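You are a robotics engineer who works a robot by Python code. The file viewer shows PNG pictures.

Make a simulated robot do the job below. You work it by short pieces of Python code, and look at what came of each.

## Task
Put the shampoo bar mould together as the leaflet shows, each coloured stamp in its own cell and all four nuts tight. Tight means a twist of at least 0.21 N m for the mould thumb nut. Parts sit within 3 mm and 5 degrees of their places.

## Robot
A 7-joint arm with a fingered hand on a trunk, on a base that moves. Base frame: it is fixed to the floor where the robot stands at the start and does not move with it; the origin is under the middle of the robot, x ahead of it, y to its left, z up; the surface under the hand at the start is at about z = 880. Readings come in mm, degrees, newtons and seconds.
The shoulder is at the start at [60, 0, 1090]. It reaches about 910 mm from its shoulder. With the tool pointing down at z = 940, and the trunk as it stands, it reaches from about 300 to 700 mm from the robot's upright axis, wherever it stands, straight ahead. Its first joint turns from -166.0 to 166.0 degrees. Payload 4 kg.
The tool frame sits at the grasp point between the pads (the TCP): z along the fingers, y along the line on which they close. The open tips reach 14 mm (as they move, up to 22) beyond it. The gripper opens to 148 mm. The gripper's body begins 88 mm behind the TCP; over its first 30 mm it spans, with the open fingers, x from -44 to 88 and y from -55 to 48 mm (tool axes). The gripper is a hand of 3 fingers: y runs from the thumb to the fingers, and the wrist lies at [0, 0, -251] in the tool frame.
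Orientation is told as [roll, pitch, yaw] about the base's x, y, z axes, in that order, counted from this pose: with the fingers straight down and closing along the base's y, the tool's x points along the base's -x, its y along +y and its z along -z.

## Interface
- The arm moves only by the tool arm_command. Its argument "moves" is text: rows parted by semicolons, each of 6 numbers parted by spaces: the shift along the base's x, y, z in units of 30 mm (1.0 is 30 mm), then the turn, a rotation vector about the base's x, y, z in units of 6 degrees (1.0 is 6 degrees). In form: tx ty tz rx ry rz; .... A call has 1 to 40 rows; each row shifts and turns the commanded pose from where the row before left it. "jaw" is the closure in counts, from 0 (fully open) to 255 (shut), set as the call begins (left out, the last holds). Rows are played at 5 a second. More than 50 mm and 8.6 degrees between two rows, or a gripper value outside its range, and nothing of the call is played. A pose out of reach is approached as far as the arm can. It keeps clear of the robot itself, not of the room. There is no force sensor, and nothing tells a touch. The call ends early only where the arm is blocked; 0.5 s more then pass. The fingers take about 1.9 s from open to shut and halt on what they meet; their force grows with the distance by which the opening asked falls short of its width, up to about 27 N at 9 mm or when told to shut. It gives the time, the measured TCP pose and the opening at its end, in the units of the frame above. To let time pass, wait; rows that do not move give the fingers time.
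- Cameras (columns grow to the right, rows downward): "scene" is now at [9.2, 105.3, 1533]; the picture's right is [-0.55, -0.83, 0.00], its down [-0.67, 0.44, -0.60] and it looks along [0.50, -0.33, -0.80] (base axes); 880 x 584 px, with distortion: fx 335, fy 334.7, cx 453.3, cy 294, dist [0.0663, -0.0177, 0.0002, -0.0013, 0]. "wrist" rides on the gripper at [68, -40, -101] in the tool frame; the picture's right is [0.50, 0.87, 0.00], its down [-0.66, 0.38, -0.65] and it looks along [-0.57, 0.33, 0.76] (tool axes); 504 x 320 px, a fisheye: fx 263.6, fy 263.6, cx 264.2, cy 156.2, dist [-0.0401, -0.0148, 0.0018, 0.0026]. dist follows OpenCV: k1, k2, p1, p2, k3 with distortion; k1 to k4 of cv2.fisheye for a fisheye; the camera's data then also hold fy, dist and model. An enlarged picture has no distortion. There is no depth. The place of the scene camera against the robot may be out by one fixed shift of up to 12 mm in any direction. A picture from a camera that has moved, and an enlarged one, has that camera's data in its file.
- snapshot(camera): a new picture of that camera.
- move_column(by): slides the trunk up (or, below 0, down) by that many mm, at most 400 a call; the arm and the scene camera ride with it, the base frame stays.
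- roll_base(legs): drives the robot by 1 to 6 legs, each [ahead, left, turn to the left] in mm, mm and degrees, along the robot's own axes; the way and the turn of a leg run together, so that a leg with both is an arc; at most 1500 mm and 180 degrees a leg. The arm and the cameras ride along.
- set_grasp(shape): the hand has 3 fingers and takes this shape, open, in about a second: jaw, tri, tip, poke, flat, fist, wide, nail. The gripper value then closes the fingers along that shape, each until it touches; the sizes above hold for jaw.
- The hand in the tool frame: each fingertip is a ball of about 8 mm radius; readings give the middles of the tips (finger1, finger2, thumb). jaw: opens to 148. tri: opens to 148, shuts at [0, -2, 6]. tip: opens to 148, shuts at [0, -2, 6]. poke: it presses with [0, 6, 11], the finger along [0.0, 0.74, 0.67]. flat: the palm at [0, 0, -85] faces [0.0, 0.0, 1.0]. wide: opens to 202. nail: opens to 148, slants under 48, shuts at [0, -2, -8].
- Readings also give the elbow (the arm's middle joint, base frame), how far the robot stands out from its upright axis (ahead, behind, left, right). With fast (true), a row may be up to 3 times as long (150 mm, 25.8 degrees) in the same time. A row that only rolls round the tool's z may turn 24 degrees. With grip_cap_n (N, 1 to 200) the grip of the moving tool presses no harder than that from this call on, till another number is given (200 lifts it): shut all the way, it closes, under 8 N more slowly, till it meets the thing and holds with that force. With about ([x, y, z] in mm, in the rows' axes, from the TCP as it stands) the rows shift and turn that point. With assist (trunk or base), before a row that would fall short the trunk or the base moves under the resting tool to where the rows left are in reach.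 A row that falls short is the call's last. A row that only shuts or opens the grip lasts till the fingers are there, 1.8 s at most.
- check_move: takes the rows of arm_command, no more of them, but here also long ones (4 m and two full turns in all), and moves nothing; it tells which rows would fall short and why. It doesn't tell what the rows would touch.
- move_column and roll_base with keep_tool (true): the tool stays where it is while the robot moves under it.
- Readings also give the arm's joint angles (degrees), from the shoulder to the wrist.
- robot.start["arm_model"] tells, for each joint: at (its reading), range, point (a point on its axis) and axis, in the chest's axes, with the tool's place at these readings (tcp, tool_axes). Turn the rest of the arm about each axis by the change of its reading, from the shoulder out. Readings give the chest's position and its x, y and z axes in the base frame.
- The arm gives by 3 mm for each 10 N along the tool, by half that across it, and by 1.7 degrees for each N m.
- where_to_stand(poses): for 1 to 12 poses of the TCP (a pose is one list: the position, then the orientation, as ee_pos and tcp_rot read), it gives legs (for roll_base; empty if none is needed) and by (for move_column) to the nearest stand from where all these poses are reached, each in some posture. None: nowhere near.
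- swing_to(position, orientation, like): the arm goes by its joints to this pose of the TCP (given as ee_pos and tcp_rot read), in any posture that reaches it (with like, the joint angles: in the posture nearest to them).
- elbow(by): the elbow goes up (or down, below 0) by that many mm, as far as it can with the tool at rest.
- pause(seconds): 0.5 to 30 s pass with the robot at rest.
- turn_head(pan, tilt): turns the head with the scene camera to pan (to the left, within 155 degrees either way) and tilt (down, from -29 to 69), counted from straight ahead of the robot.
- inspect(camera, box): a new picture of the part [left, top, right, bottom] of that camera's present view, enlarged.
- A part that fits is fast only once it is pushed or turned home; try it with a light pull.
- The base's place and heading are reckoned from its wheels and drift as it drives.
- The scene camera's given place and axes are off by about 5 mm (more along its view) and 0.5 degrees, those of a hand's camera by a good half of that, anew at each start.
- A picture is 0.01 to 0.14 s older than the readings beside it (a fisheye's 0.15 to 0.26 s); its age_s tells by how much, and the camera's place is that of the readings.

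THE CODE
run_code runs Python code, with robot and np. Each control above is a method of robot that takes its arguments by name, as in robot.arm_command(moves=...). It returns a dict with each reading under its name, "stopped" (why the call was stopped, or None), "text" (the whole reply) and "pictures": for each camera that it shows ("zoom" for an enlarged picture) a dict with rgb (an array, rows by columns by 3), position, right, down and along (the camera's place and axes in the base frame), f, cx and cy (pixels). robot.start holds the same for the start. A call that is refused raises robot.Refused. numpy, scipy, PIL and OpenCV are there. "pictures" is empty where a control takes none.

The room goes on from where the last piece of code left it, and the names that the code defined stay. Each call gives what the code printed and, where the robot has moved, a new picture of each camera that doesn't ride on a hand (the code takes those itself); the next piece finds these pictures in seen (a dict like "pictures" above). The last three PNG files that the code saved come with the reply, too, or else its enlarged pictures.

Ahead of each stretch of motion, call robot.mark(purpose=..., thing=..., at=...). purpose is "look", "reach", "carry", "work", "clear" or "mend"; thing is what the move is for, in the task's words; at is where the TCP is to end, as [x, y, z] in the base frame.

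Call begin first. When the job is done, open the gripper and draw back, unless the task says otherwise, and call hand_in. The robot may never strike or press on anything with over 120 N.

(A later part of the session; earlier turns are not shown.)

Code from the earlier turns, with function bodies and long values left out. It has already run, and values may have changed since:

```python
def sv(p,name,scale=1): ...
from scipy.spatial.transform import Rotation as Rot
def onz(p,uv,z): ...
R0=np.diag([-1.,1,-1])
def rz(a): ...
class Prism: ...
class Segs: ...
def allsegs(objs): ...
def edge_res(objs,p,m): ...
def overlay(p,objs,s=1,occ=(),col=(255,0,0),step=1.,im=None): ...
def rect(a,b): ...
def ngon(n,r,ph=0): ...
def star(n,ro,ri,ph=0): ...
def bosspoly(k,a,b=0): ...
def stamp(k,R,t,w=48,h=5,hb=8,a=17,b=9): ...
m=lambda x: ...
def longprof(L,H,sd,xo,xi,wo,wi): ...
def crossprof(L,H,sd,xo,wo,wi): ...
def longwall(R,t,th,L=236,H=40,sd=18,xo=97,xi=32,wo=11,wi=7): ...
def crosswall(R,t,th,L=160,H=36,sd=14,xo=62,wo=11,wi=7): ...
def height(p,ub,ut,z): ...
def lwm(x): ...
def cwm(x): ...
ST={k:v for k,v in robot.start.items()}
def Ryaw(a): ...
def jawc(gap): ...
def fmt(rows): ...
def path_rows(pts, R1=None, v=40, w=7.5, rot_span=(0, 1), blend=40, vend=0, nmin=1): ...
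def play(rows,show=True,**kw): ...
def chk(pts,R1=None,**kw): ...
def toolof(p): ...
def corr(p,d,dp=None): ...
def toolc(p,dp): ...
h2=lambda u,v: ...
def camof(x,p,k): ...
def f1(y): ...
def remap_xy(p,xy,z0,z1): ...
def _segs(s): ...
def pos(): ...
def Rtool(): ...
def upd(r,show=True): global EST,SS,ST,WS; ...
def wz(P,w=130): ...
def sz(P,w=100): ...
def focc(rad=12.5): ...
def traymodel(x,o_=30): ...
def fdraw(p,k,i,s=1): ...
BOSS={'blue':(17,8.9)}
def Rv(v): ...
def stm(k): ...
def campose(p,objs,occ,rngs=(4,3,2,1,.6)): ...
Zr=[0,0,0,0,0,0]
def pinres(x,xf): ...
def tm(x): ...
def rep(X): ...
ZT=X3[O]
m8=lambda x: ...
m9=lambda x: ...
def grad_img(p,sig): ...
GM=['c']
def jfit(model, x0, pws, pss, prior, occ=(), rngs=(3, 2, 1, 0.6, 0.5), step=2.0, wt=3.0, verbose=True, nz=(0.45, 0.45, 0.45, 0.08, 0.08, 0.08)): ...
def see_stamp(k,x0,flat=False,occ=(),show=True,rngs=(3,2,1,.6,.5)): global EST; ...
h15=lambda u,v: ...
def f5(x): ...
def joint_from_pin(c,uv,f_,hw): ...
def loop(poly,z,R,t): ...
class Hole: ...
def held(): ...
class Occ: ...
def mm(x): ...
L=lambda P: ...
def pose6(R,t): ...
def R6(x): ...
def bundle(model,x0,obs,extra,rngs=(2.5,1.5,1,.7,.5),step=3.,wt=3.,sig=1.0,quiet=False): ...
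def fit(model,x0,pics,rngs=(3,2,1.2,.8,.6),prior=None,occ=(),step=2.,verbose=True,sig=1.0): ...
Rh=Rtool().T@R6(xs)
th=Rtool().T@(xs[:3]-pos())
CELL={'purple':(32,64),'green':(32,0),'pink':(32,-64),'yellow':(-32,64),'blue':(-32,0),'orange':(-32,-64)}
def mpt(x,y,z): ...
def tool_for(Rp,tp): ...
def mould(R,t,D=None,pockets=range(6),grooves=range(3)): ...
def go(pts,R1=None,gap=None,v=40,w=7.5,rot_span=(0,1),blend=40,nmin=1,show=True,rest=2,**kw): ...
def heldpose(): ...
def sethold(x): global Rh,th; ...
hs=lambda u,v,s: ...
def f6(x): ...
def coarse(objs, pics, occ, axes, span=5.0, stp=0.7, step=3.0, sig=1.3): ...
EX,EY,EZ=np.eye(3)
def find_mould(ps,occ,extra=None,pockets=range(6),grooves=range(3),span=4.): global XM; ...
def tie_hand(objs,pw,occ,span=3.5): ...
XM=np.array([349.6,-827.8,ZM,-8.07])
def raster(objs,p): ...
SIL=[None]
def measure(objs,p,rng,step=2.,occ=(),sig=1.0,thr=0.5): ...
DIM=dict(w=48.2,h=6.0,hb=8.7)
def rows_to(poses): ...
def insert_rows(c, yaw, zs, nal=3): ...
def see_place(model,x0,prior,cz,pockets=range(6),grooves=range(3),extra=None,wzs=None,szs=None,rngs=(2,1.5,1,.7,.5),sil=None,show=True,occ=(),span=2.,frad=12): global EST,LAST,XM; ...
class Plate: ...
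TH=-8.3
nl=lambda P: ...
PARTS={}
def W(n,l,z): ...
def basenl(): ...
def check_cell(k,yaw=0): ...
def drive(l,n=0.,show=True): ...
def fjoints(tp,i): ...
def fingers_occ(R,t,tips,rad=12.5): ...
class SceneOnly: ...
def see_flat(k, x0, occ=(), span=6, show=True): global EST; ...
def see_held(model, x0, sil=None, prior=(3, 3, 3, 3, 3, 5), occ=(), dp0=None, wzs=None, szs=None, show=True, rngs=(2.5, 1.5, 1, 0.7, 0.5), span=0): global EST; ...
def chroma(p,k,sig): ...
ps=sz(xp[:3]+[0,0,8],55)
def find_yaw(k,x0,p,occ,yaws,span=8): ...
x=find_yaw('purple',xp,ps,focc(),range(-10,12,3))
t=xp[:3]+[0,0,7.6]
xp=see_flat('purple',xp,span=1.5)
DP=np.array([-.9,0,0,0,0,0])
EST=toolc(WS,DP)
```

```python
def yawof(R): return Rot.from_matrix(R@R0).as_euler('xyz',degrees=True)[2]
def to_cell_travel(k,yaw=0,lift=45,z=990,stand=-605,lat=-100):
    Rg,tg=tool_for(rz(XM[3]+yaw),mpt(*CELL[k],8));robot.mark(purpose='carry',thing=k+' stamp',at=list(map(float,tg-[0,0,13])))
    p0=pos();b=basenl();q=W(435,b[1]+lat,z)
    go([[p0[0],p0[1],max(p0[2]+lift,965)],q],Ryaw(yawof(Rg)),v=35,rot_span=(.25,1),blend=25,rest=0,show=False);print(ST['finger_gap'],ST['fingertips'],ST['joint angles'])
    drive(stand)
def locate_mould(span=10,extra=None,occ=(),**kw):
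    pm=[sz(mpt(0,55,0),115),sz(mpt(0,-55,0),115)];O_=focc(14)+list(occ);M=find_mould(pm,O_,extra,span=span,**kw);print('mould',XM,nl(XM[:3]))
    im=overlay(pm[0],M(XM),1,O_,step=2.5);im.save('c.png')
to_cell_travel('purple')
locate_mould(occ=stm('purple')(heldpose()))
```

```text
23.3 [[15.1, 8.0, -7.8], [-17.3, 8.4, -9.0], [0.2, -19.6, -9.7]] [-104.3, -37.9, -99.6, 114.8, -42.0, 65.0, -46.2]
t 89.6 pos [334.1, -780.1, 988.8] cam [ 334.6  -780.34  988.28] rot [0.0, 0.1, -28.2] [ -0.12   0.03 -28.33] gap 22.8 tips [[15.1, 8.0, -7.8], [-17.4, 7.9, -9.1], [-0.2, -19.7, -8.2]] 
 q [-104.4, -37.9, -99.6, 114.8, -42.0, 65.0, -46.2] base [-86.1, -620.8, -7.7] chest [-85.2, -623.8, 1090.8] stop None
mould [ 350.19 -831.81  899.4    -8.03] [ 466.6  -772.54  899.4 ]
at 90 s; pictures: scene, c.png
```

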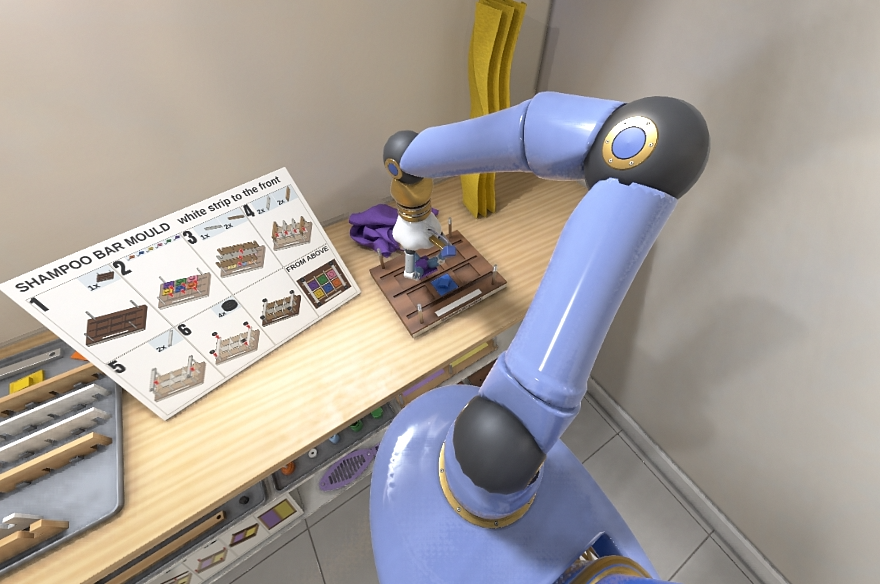

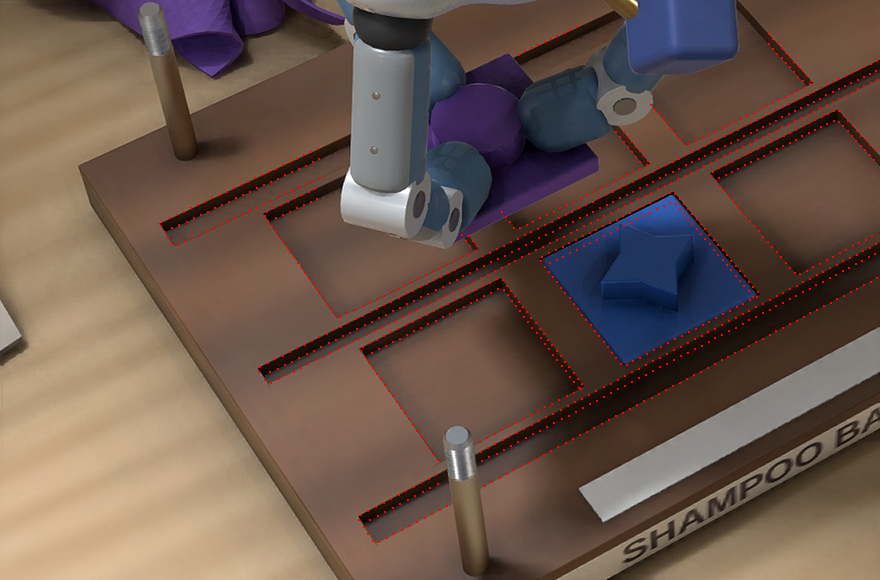

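```python
ORD=['purple','green','pink','yellow','blue','orange'];DONE={'blue':(-32.4,.3,0)}
def empty(): return [i for i,k in enumerate(ORD) if k not in DONE]
def placed(R,t):
    o=[]
    for k,(a,b,y_) in DONE.items():
        s=stamp(k,R@rz(y_),np.array(t)+R@[a,b,-5],DIM['w'],DIM['h'],DIM['hb'],*BOSS[k]);s[0].bottom=s[0].vert=False;o+=s
    return o
def hover_cell(k,yaw=0,dp=None):
    global EST
    EST=toolc(WS,np.array([-1.2,.5,0,0,0,0]) if dp is None else dp)
    Rg,tg=tool_for(rz(XM[3]+yaw),mpt(*CELL[k],7))
    go([tg+[0,0,max(30,min(70,pos()[2]-tg[2]-8))],tg],Rg,v=20,w=3,rot_span=(0,.6),blend=30)
    x,rel=see_place(stm(k),heldpose(),[2,2,2,1.5,1.5,3],mpt(*CELL[k],12),pockets=empty(),extra=placed,sil=k);sethold(x);print('in tool',th,'error',rel[:2]-CELL[k]);return x,rel
xs,rel=hover_cell('purple')
```

```text
t 91.9 pos [392.3, -771.6, 913.4] cam [ 391.05 -770.68  913.83] rot [0.9, -1.0, -29.1] [  0.97  -0.95 -29.1 ] gap 22.8 tips [[15.1, 8.0, -7.8], [-17.4, 7.9, -9.1], [-0.2, -19.7, -8.2]] 
 q [-120.4, -48.0, -113.2, 109.2, -52.0, 58.9, -38.4] base [-86.1, -620.5, -7.7] chest [-85.5, -623.4, 1090.2] stop None
[(157, 0.07), (121, 0.06)]
fit [ 390.9  -772.6   906.24    1.63   -2.25   -7.82] sd [0.14 0.05 0.17 0.28 0.19 0.18]
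mould [ 350.38 -831.99  899.17   -8.06] hand [-0.11 -0.46 -1.38 -0.03 -0.13 -0.03] 
in mould frame [31.79 64.48  7.07  1.92 -2.    0.24]
in tool [-0.56 -1.41  6.2 ] error [-0.21  0.48]
at 92 s; pictures: scene, a.png, b.png
```

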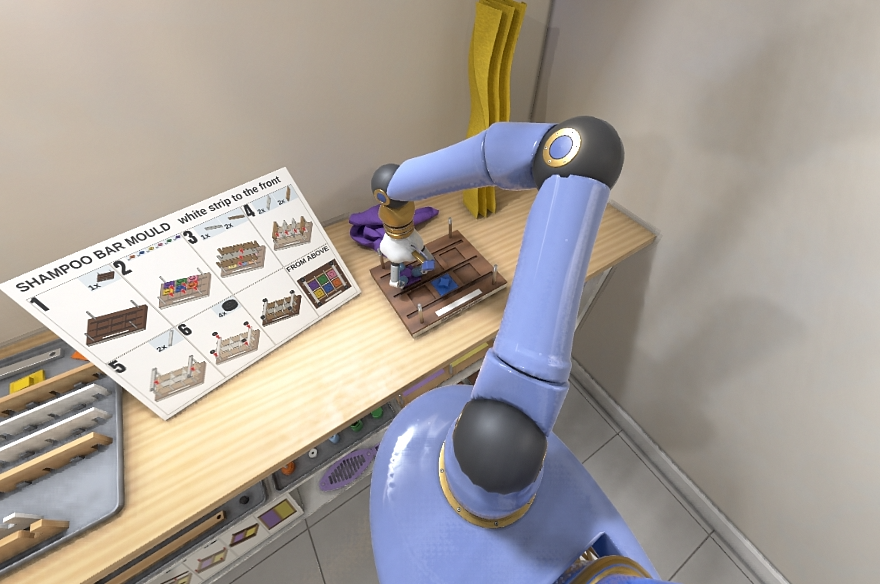

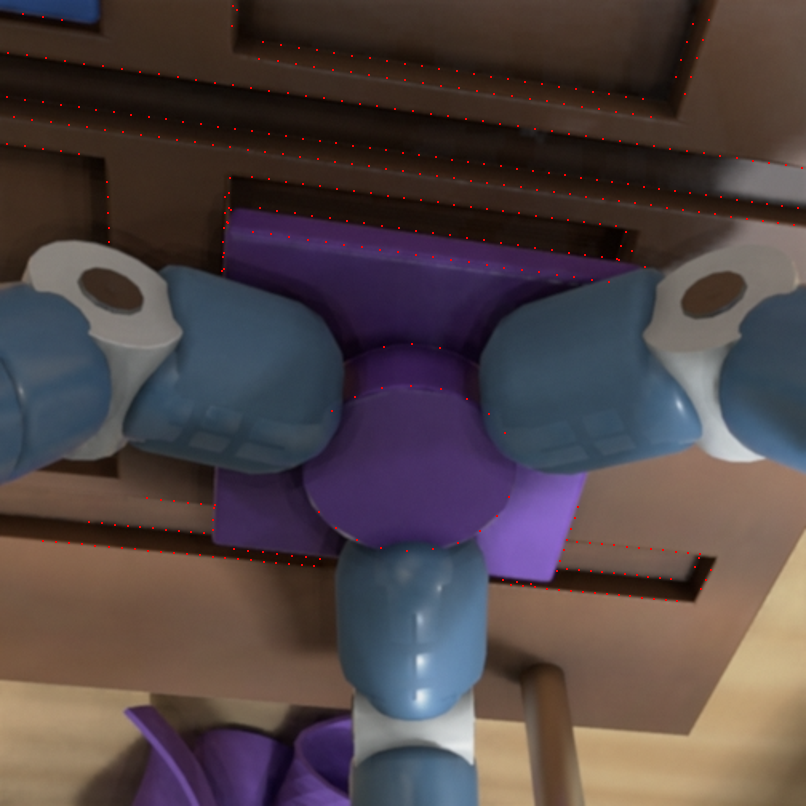

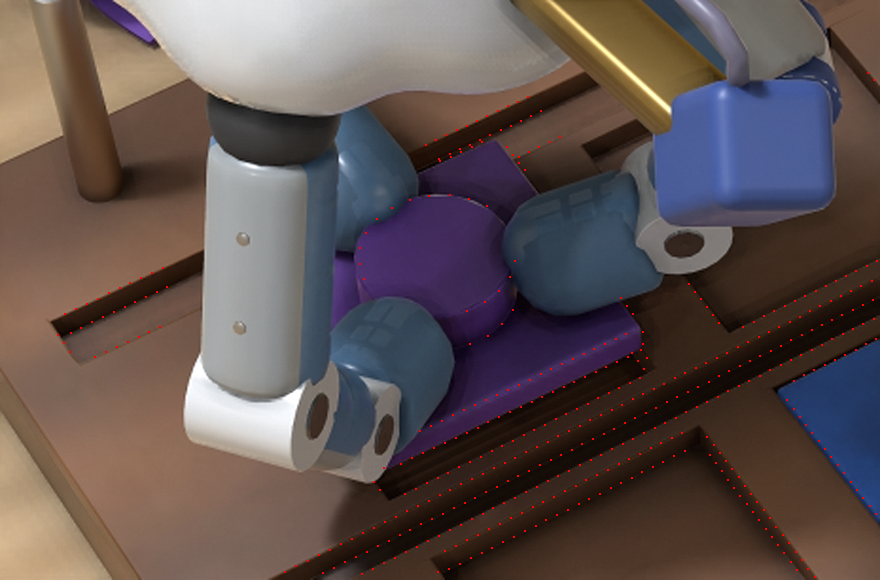

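```python
def insert_cell(k,yaw=0):
    z0=heldpose()[2]-XM[2]
    play(insert_rows(CELL[k],yaw,[z0-1.2,z0-3,2,-.5,-2.7,-4.2,-4.9])+[Zr,Zr])
    x,rel=see_place(stm(k),heldpose(),[2,2,2,1,1,3],mpt(*CELL[k],4),pockets=empty(),extra=placed,sil=k);print('error',rel[:2]-CELL[k]);return x,rel
xs,rel=insert_cell('purple')
```

```text
t 93.8 pos [392.6, -772.0, 902.3] cam [ 391.06 -772.1   901.81] rot [-1.3, 0.0, -29.7] [ -1.42   0.12 -29.66] gap 23.3 tips [[15.3, 7.9, -8.1], [-17.1, 9.3, -8.8], [-0.1, -19.2, -9.3]] 
 q [-123.4, -48.9, -115.6, 108.1, -53.2, 60.3, -36.6] base [-86.1, -620.5, -7.7] chest [-85.7, -623.4, 1090.3] stop None
[(113, 0.05), (89, 0.08)]
fit [ 390.64 -772.61  895.03    0.22   -1.03   -7.68] sd [0.15 0.06 0.18 0.3  0.21 0.19]
mould [ 350.44 -832.05  899.03   -8.06] hand [-0.12  1.07 -0.69 -0.02 -0.23 -0.02] 
in mould frame [31.46 64.49 -4.    0.36 -0.99  0.39]
error [-0.54  0.49]
at 94 s; pictures: scene, a.png, b.png
```

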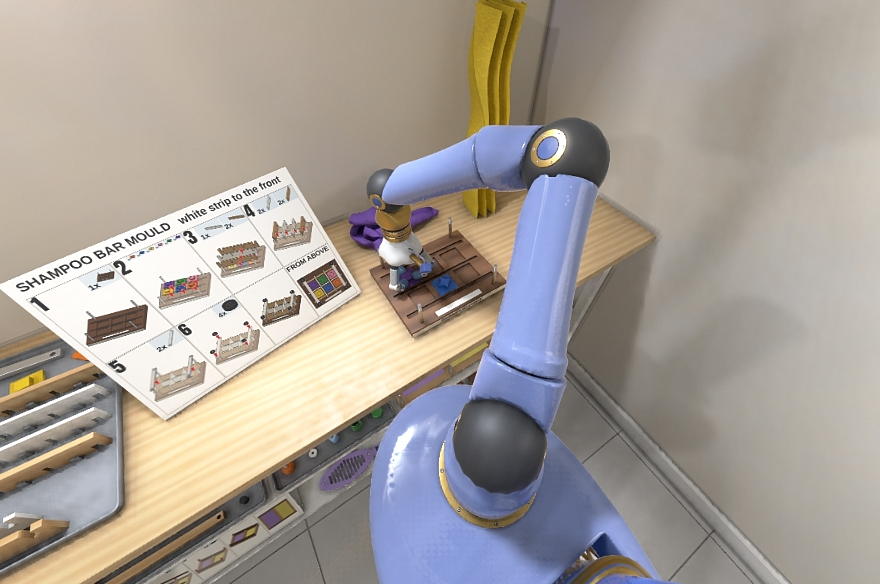

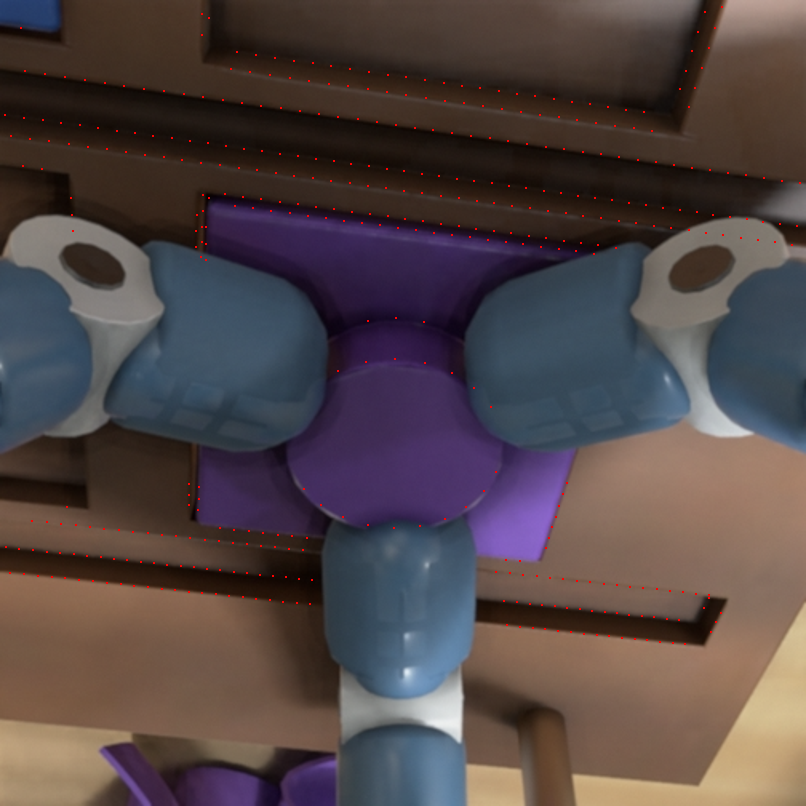

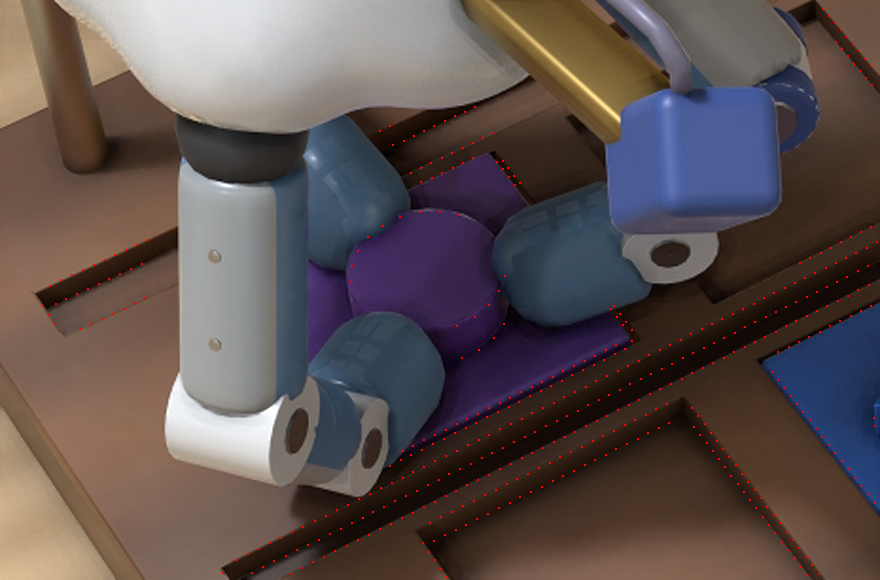

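```python
def release_up(thing,next_yaw,gap=38,up=62,z=990,lat=None,n=435,wait=2):
    p0=pos();b=basenl();q=W(n,nl(p0)[1] if lat is None else b[1]+lat,z)
    robot.mark(purpose='clear',thing=thing,at=list(map(float,q)))
    rows=[Zr]*wait+list(path_rows([p0+[0,0,up],q],Ryaw(next_yaw),v=25,rot_span=(.45,1),blend=22))
    play(rows,jaw=jawc(gap))
release_up('purple stamp',-5.6,up=80)
locate_mould(span=1.5,pockets=[1,2,3,5])
x=check_cell('purple');DONE['purple']=(x[0],x[1],x[3])
```

```text
t 97.3 pos [328.6, -762.9, 989.3] cam [ 328.85 -763.05  988.88] rot [-0.1, 0.6, -5.5] [-0.09  0.56 -5.46] gap 38.8 tips [[22.9, 13.9, -7.9], [-24.1, 13.7, -8.5], [-0.5, -27.2, -7.9]] 
 q [-103.8, -41.4, -94.7, 116.7, -45.4, 67.9, -63.3] base [-86.1, -620.5, -7.7] chest [-85.4, -623.5, 1089.9] stop None
mould [ 350.4  -831.95  898.97   -8.06] [ 466.83 -772.65  898.97]
[(146, 0.07)]
fit [32.54 64.85 -5.01  0.04] sd [0.25 0.11 0.3  0.26]
at 97 s; pictures: scene, c.png, a.png
```

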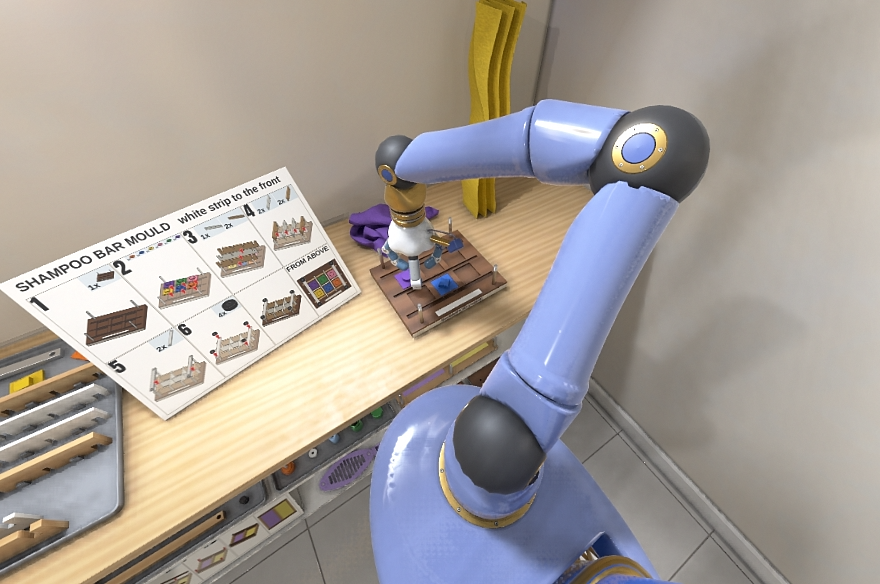

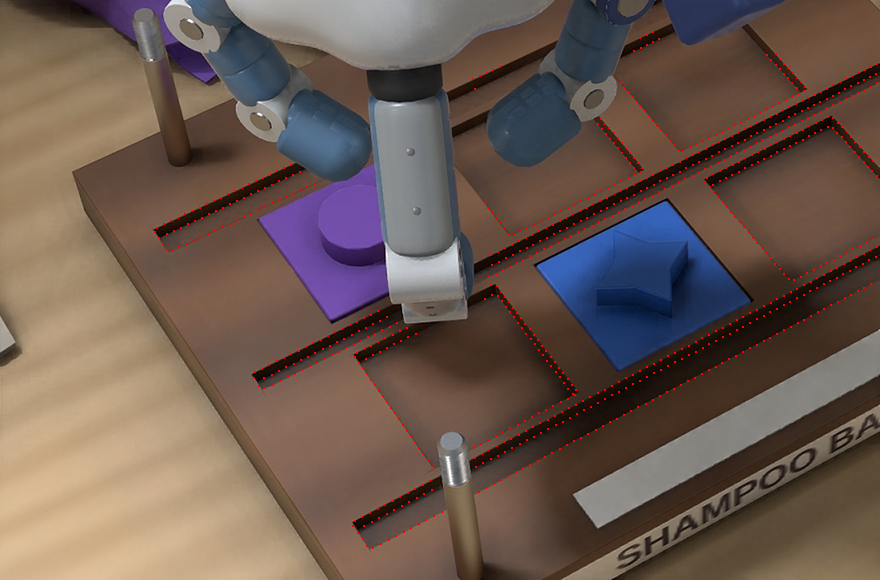

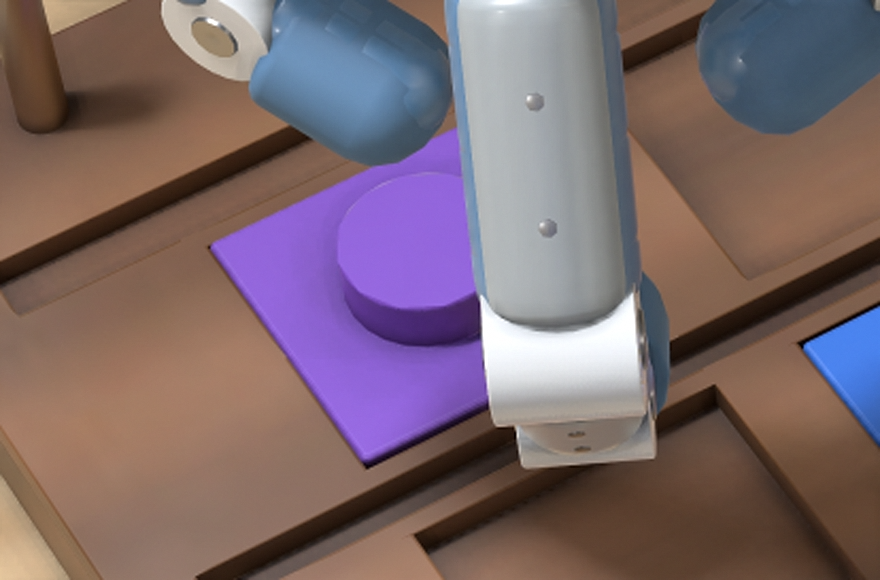

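```python
def drive(l,n=0.,show=True):
    x,y,h=ST['robot x, y, heading'];e=TH-h;legs=[]
    d=W(n,l,0)-[x,y,0]
    if abs(e)>1.5: legs.append([0,0,round(e,1)]);h=TH
    d=rz(-h)@d;legs.append([round(float(d[0]),1),round(float(d[1]),1),0]);r=robot.roll_base(legs=legs);upd(r,show);return r
robot.mark(purpose='reach',thing='green stamp',at=list(map(float,PARTS['green'][:3]+[0,0,8])))
drive(200)
def locate_stamp(k,span=9,occ=()):
    x0=PARTS[k].copy();ps=sz(x0[:3]+[0,0,8],65);O_=focc(13)+list(occ);GM[0]='c';SIL[0]=None
    x0[:3]+=coarse(stm(k)(x0),[ps],O_,[EX,EY],span,.6,1.5);SIL[0]=k;GM[0]='h'
    x=fit(stm(k),x0,[ps],(2,1.5,1,.6),[5,5,.01,.001,.001,5],O_,1.);SIL[0]=None;print('shift',x-PARTS[k]);overlay(ps,stm(k)(x),1,O_,step=2).save('a.png');return x
xp=locate_stamp('green')
Zb={'a':sz([560,80,885],130),'b':sz([700,-20,885],130)};sv(Zb['a'],'b.png');sv(Zb['b'],'c.png')
```

```text
t 102.6 pos [442.2, 56.2, 987.7] cam [442.2   57.45 988.62] rot [-0.1, 0.7, -5.8] [-0.07  0.7  -5.82] gap 38.8 tips [[22.9, 13.9, -7.9], [-24.1, 13.7, -8.5], [-0.5, -27.2, -7.9]] 
 q [-103.8, -41.4, -94.8, 116.7, -45.4, 68.0, -63.3] base [32.7, 199.0, -8.2] chest [29.1, 199.1, 1089.8] stop None
[(417, 0.09)]
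fit [519.08 136.05 882.36   0.     0.    -5.34] sd [0.04 0.03 0.01 0.   0.   0.1 ]
shift [-4.78 -1.95 -0.    0.    0.    0.25]
at 103 s; pictures: scene, a.png, b.png, c.png
```

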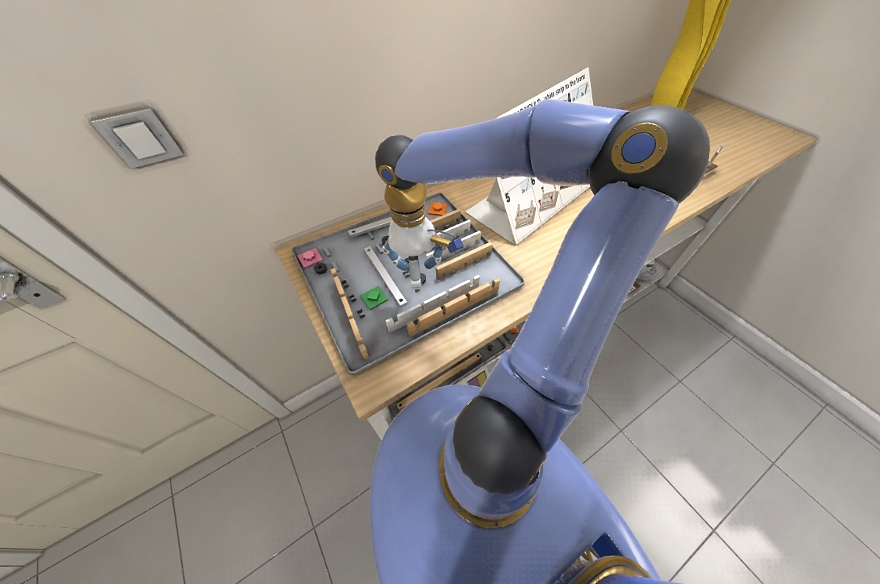

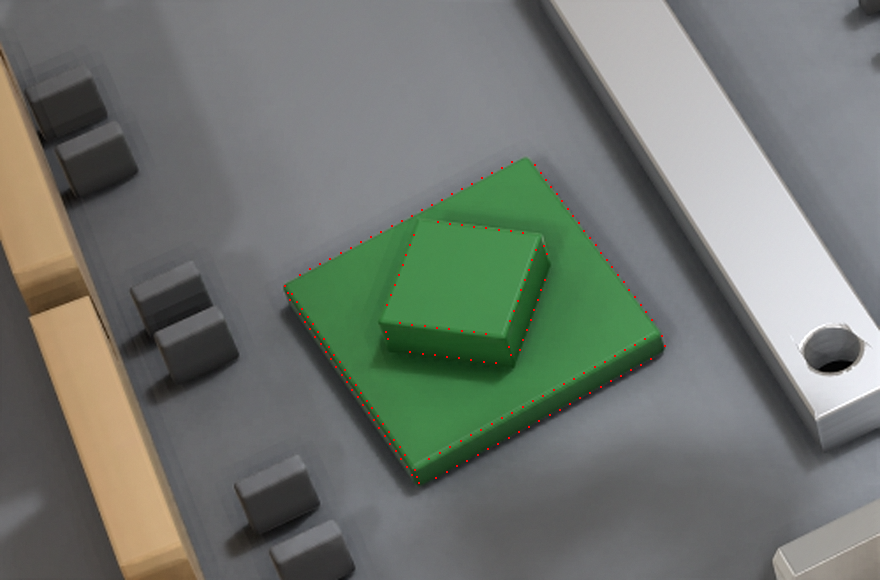

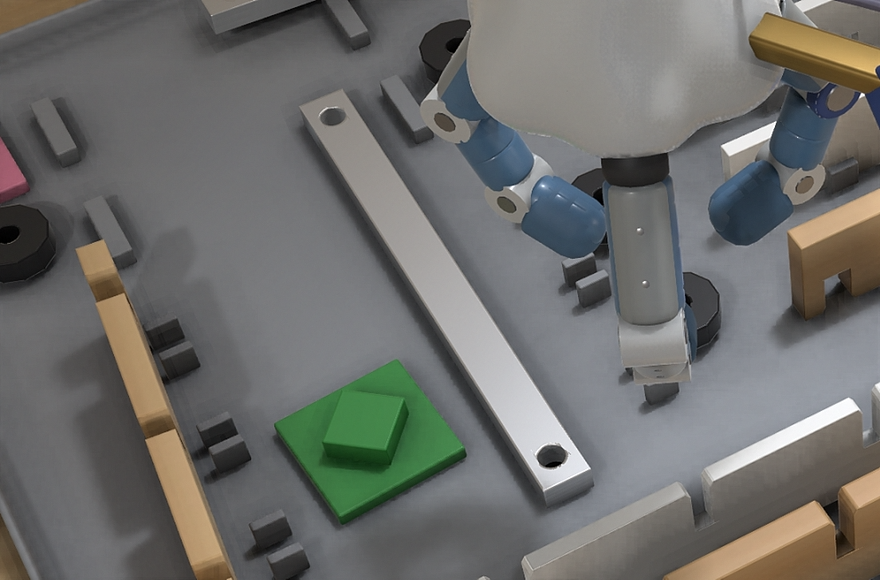

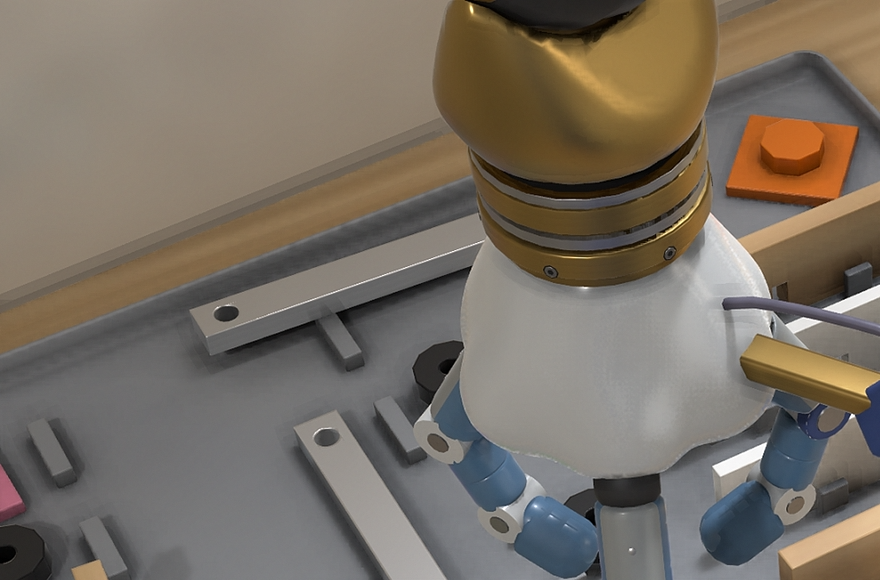

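```python
BD=dict(L=212,w=18,h=10,hx=94,hr=4.7)
def bar(R,t,D=None):
    D=D or BD;t=np.array(t,float)
    return [Prism(rect(D['L'],D['w']),0,D['h'],R,t)]+[Segs(loop(ngon(16,D['hr'])+[s*D['hx'],0],D['h'],R,t)) for s in (1,-1)]
p=Zb['a'];print(height(p,[549,503],[545,489],ZT));hh=onz(p,[[332,115],[552,455]],ZT+10);print(hh,np.linalg.norm(hh[0]-hh[1]),onz(p,[[299,104],[341,89],[545,489],[592,469]],ZT+10))
c=hh.mean(0);GM[0]='h'
mb=lambda x:bar(rz(x[2]),[x[0],x[1],ZT],dict(zip(BD,x[3:])))
xb1=fit(mb,[c[0],c[1],np.degrees(np.arctan2(*(hh[0]-hh[1])[1::-1])),*BD.values()],[p],(2.5,1.5,1,.6),[5,5,3,3,2,2,2,1],focc(13),1.5)
overlay(p,mb(xb1),1.3,step=2).save('a.png');print((xp[:3]-[xb1[0],xb1[1],ZT])@rz(xb1[2]))
```

```text
(array([458.41, 104.41, 882.36]), np.float64(8.500000000001933), np.float64(0.7590015926668892))
[[652.67  63.2  892.36]
 [467.41  94.96 892.36]] 187.95542255899204 [[666.04  69.49 892.36]
 [662.06  52.99 892.36]
 [457.58 105.09 892.36]
 [453.65  88.25 892.36]]
[(456, 0.07)]
fit [560.05  79.25  -9.84 211.07  17.7    9.57  93.75   4.94] sd [0.16 0.06 0.02 0.22 0.05 0.2  0.13 0.08]
[-50.07  48.97  -0.  ]
at 103 s; pictures: a.png
```

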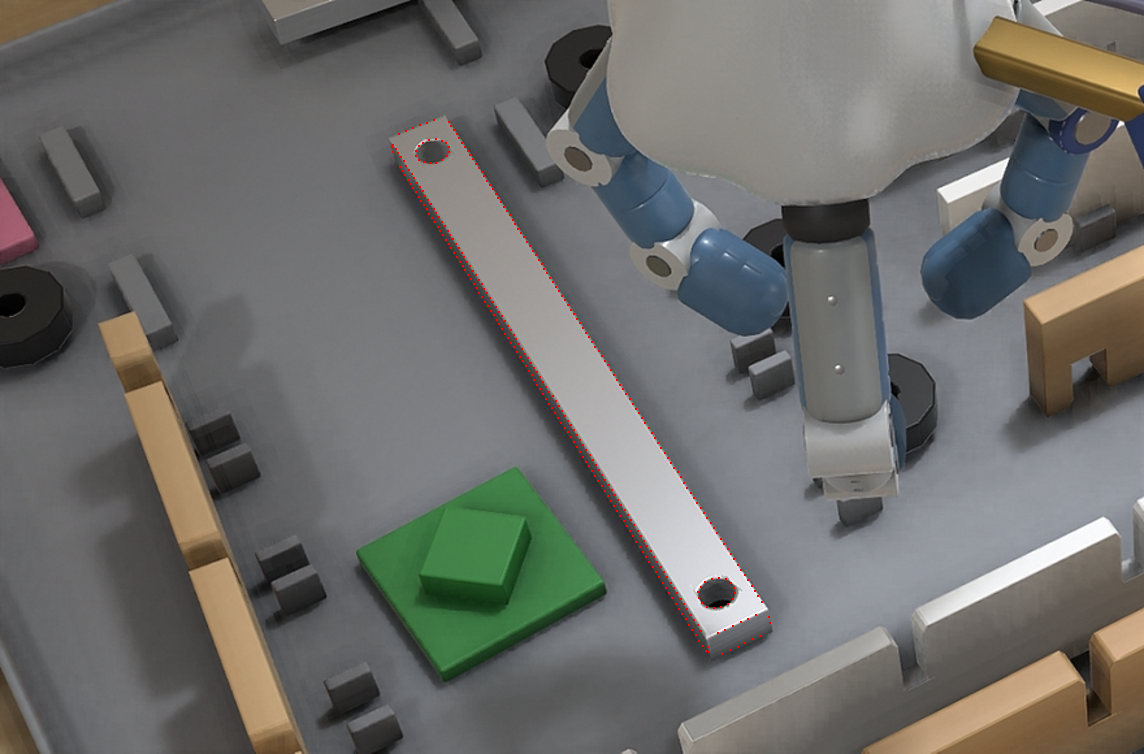

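```python
def pick_hover(k,xp,yaw,gap=37,via=None,dz=42,occ=()):
    global EST
    EST=toolc(WS,np.array([-.8,0,0,0,0,0]));t=xp[:3]+[0,0,dz]
    robot.mark(purpose='reach',thing=k+' stamp',at=list(map(float,xp[:3]+[0,0,8])))
    go((via or [])+[[t[0],t[1],max(t[2]+25,968)],t],Ryaw(yaw),gap=gap,v=32,rot_span=(0,.6),blend=30)
    return see_flat(k,xp,span=1.5,occ=occ)
def pick_down(k,xp,yaw,off=(0,0),dz=7.4,occ=()):
    t=xp[:3]+[off[0],off[1],dz]
    go([t+[0,0,16],t],Ryaw(yaw),v=9,rot_span=(0,.5),blend=8)
    return see_flat(k,xp,span=1.5,occ=occ)
yg=xp[5];xp=pick_hover('green',xp,yg)
xp=pick_down('green',xp,yg)
```

```text
t 104.5 pos [520.5, 136.3, 924.1] cam [519.64 136.25 924.26] rot [0.0, 0.2, -5.3] [-0.06  0.08 -5.35] gap 38.8 tips [[22.9, 13.9, -7.9], [-24.1, 13.7, -8.5], [-0.5, -27.2, -7.9]] 
 q [-130.5, -49.1, -109.6, 109.0, -52.9, 63.2, -49.8] base [32.6, 198.8, -8.2] chest [29.2, 199.4, 1089.8] stop None
[(263, 0.09)]
fit [519.21 135.95 882.36   0.     0.    -5.33] sd [0.04 0.04 0.01 0.   0.   0.11]
[(328, 0.07)]
hand [-1.45  0.28 -0.83 -0.01  0.07  0.09] part - tool [  1.02  -0.57 -41.07]
t 106.2 pos [520.8, 134.6, 890.2] cam [520.21 136.03 892.  ] rot [0.0, 0.2, -5.3] [ 0.02  0.1  -5.33] gap 38.8 tips [[22.9, 13.9, -7.9], [-24.1, 13.7, -8.5], [-0.5, -27.2, -7.9]] 
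 q [-132.6, -51.9, -113.2, 109.7, -56.6, 60.1, -47.7] base [32.6, 198.8, -8.2] chest [29.2, 199.4, 1089.8] stop None
[(161, 0.06)]
fit [519.23 135.79 882.36   0.     0.    -5.89] sd [0.06 0.09 0.01 0.   0.   0.28]
[(255, 0.07)]
hand [-0.65 -0.48 -0.86  0.07  0.04 -0.09] part - tool [-0.33  0.24 -8.78]
at 106 s; pictures: scene, a.png, b.png
```

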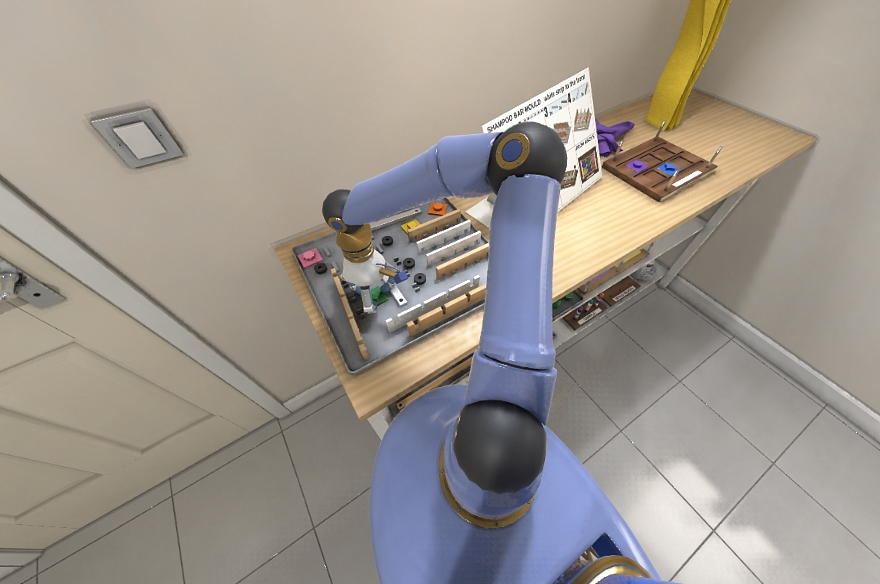

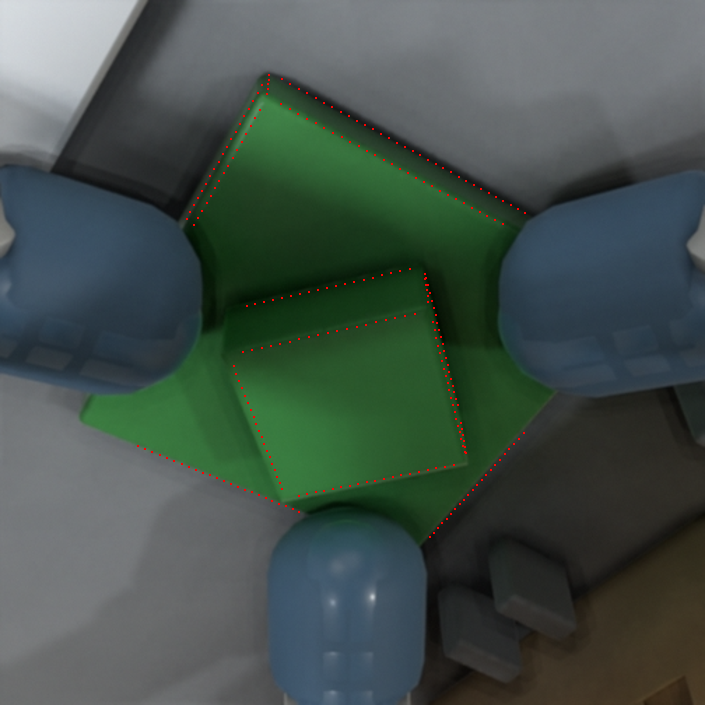

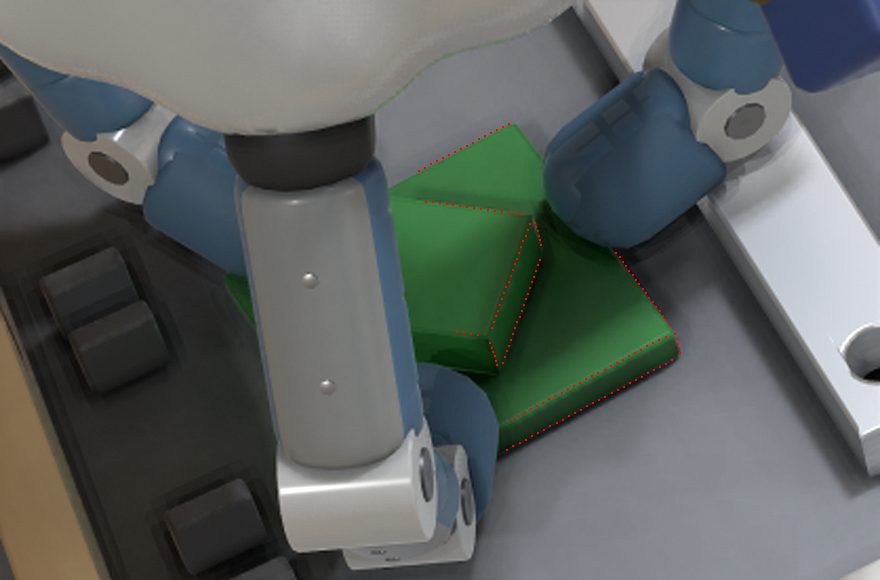

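```python
def pick_close(k,xp,down=0,cap=5):
    global EST
    if down: 
        dp=EST[1]-toolof(WS)[1];play([[0,0,-down,0,0,0]])
    play([Zr]*3,jaw=255,grip_cap_n=cap)
    xs=see_held(stm(k),xp,k,prior=(3,3,.3,.5,.5,5),dp0=DP,show=False)
    robot.mark(purpose='carry',thing=k+' stamp',at=list(map(float,pos()+[0,0,18])))
    play([[0,0,d,0,0,0] for d in (3,6,6,3)]+[Zr,Zr])
    EST=toolc(WS,DP);return see_held(stm(k),heldpose(),k,dp0=DP,prior=(2,2,1.5,1.5,1.5,3))
DP=np.array([-.8,0,-.5,0,0,0])
xs=pick_close('green',xp,1.7)
```

```text
t 106.9 pos [522.6, 135.6, 890.2] cam [520.08 136.84 890.38] rot [-0.1, 0.1, -5.3] [-0.02  0.08 -5.26] gap 38.8 tips [[22.9, 13.9, -7.9], [-24.1, 13.7, -8.5], [-0.5, -27.2, -7.9]] 
 q [-132.7, -52.0, -113.3, 109.8, -56.8, 59.9, -47.6] base [32.6, 198.8, -8.2] chest [29.1, 199.4, 1089.8] stop None
t 108.4 pos [521.5, 135.5, 889.2] cam [520.39 136.5  889.68] rot [0.0, 0.2, -5.3] [ 0.02  0.11 -5.35] gap 24.1 tips [[16.2, 9.4, -9.2], [-14.7, 9.0, -9.0], [-0.3, -22.4, -8.7]] 
 q [-132.7, -52.0, -113.4, 109.8, -56.8, 59.9, -47.6] base [32.6, 198.8, -8.2] chest [29.2, 199.4, 1089.8] stop None
[(170, 0.07), (117, 0.06)]
part [519.62 135.66 882.4    0.43   0.13  -5.78] hand [-0.35 -0.27 -0.66 -0.01  0.   -0.  ] in tool [ 0.35 -0.6   6.62] tips in part [[-15.9, 10.0, 15.7], [15.0, 9.8, 15.6], [0.8, -21.7, 15.5]]
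t 109.7 pos [519.9, 134.8, 906.8] cam [519.53 134.83 905.37] rot [0.0, 0.2, -5.3] [ 0.    0.19 -5.32] gap 23.6 tips [[15.7, 9.0, -8.1], [-14.7, 9.0, -9.0], [-0.1, -22.2, -8.2]] 
 q [-131.3, -50.6, -111.3, 109.6, -54.9, 61.6, -48.7] base [32.6, 198.8, -8.2] chest [29.2, 199.4, 1089.8] stop None
[(169, 0.08), (112, 0.06)]
part [518.87 134.51 898.59   1.48   0.01  -5.28] hand [ 0.07  0.56 -0.38 -0.01 -0.   -0.  ] in tool [ 0.62 -0.94  6.41] tips in part [[-15.1, 10.3, 14.3], [15.3, 10.3, 15.1], [0.7, -20.9, 15.1]]
at 110 s; pictures: scene, a.png, b.png
```

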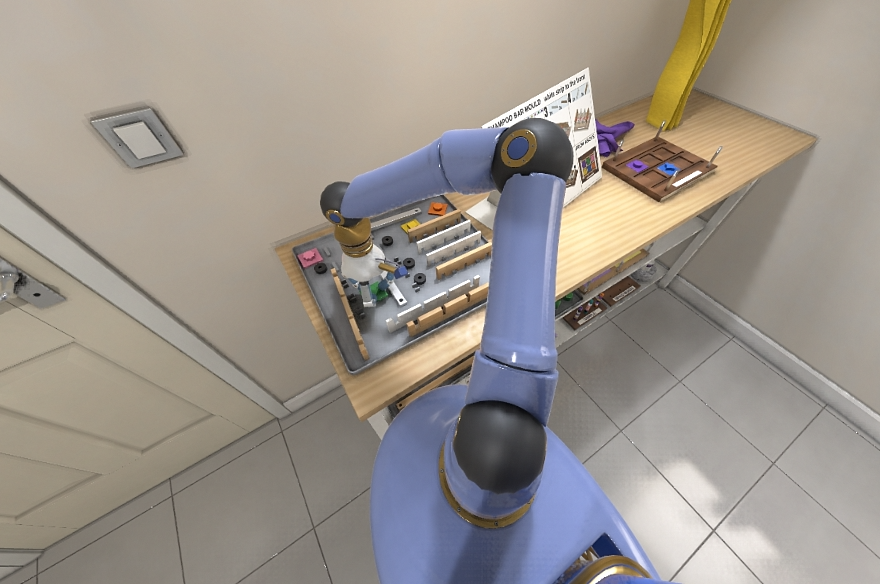

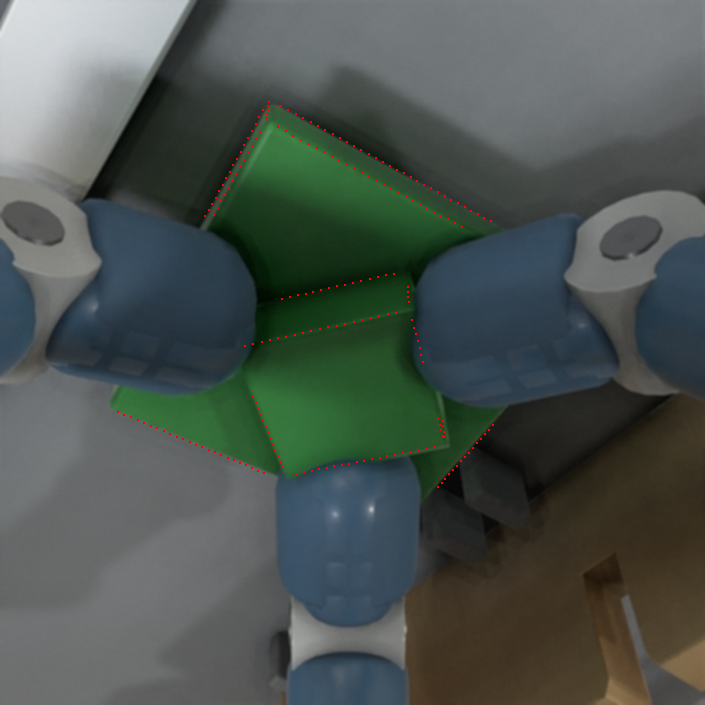

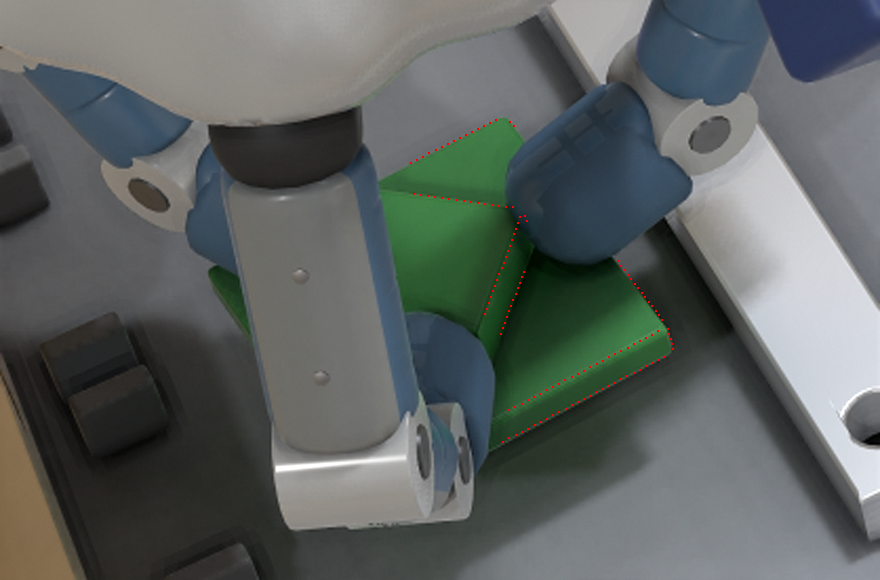

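```python
def level_hold():
    # the plate lies square to the fingers to within the noise of the fit; trust the measured tilt only by half
    global Rh
    x=heldpose();x[3:5]*=.5;Rh=Rtool().T@R6(x)
level_hold()
to_cell_travel('green',stand=-625)
locate_mould(occ=stm('green')(heldpose()),pockets=empty(),extra=placed)
xs,rel=hover_cell('green',dp=np.array([-.7,.3,-.7,0,0,0]))
```

```text
23.4 [[15.7, 9.0, -8.1], [-14.8, 10.2, -7.9], [-0.1, -22.2, -8.2]] [-102.2, -41.4, -95.7, 115.1, -45.6, 67.3, -64.5]
t 117.0 pos [323.3, -788.4, 990.1] cam [ 321.86 -787.22  989.19] rot [0.0, -0.4, -8.5] [ 0.02 -0.48 -8.57] gap 21.8 tips [[14.3, 9.1, -7.8], [-13.0, 9.3, -7.5], [-0.1, -22.2, -8.2]] 
 q [-102.3, -41.4, -95.9, 115.0, -45.5, 67.3, -64.1] base [-90.2, -627.3, -8.1] chest [-95.0, -623.4, 1089.4] stop None
mould [ 350.69 -827.47  898.87   -7.63] [ 466.46 -768.18  898.87]
t 119.7 pos [384.5, -832.9, 915.0] cam [ 383.87 -832.42  915.3 ] rot [-1.0, -0.1, -7.5] [-0.95  0.04 -7.5 ] gap 22.5 tips [[14.5, 8.0, -9.0], [-15.0, 8.6, -8.1], [-0.1, -22.2, -8.2]] 
 q [-116.5, -53.5, -110.9, 102.8, -56.4, 66.1, -65.6] base [-90.2, -627.1, -8.1] chest [-95.0, -623.4, 1089.4] stop None
[(87, 0.08), (54, 0.1)]
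fit [ 382.35 -832.4   906.29    0.01    0.16   -7.54] sd [0.25 0.24 0.33 0.9  0.35 0.64]
mould [ 350.53 -827.32  899.01   -7.64] hand [-1.49  0.64 -1.66  0.06 -0.06 -0.03] 
in mould frame [32.21 -0.8   7.28 -0.01  0.16  0.11]
in tool [-0.05 -0.51  7.37] error [ 0.21 -0.8 ]
at 120 s; pictures: scene, c.png, a.png, b.png
```

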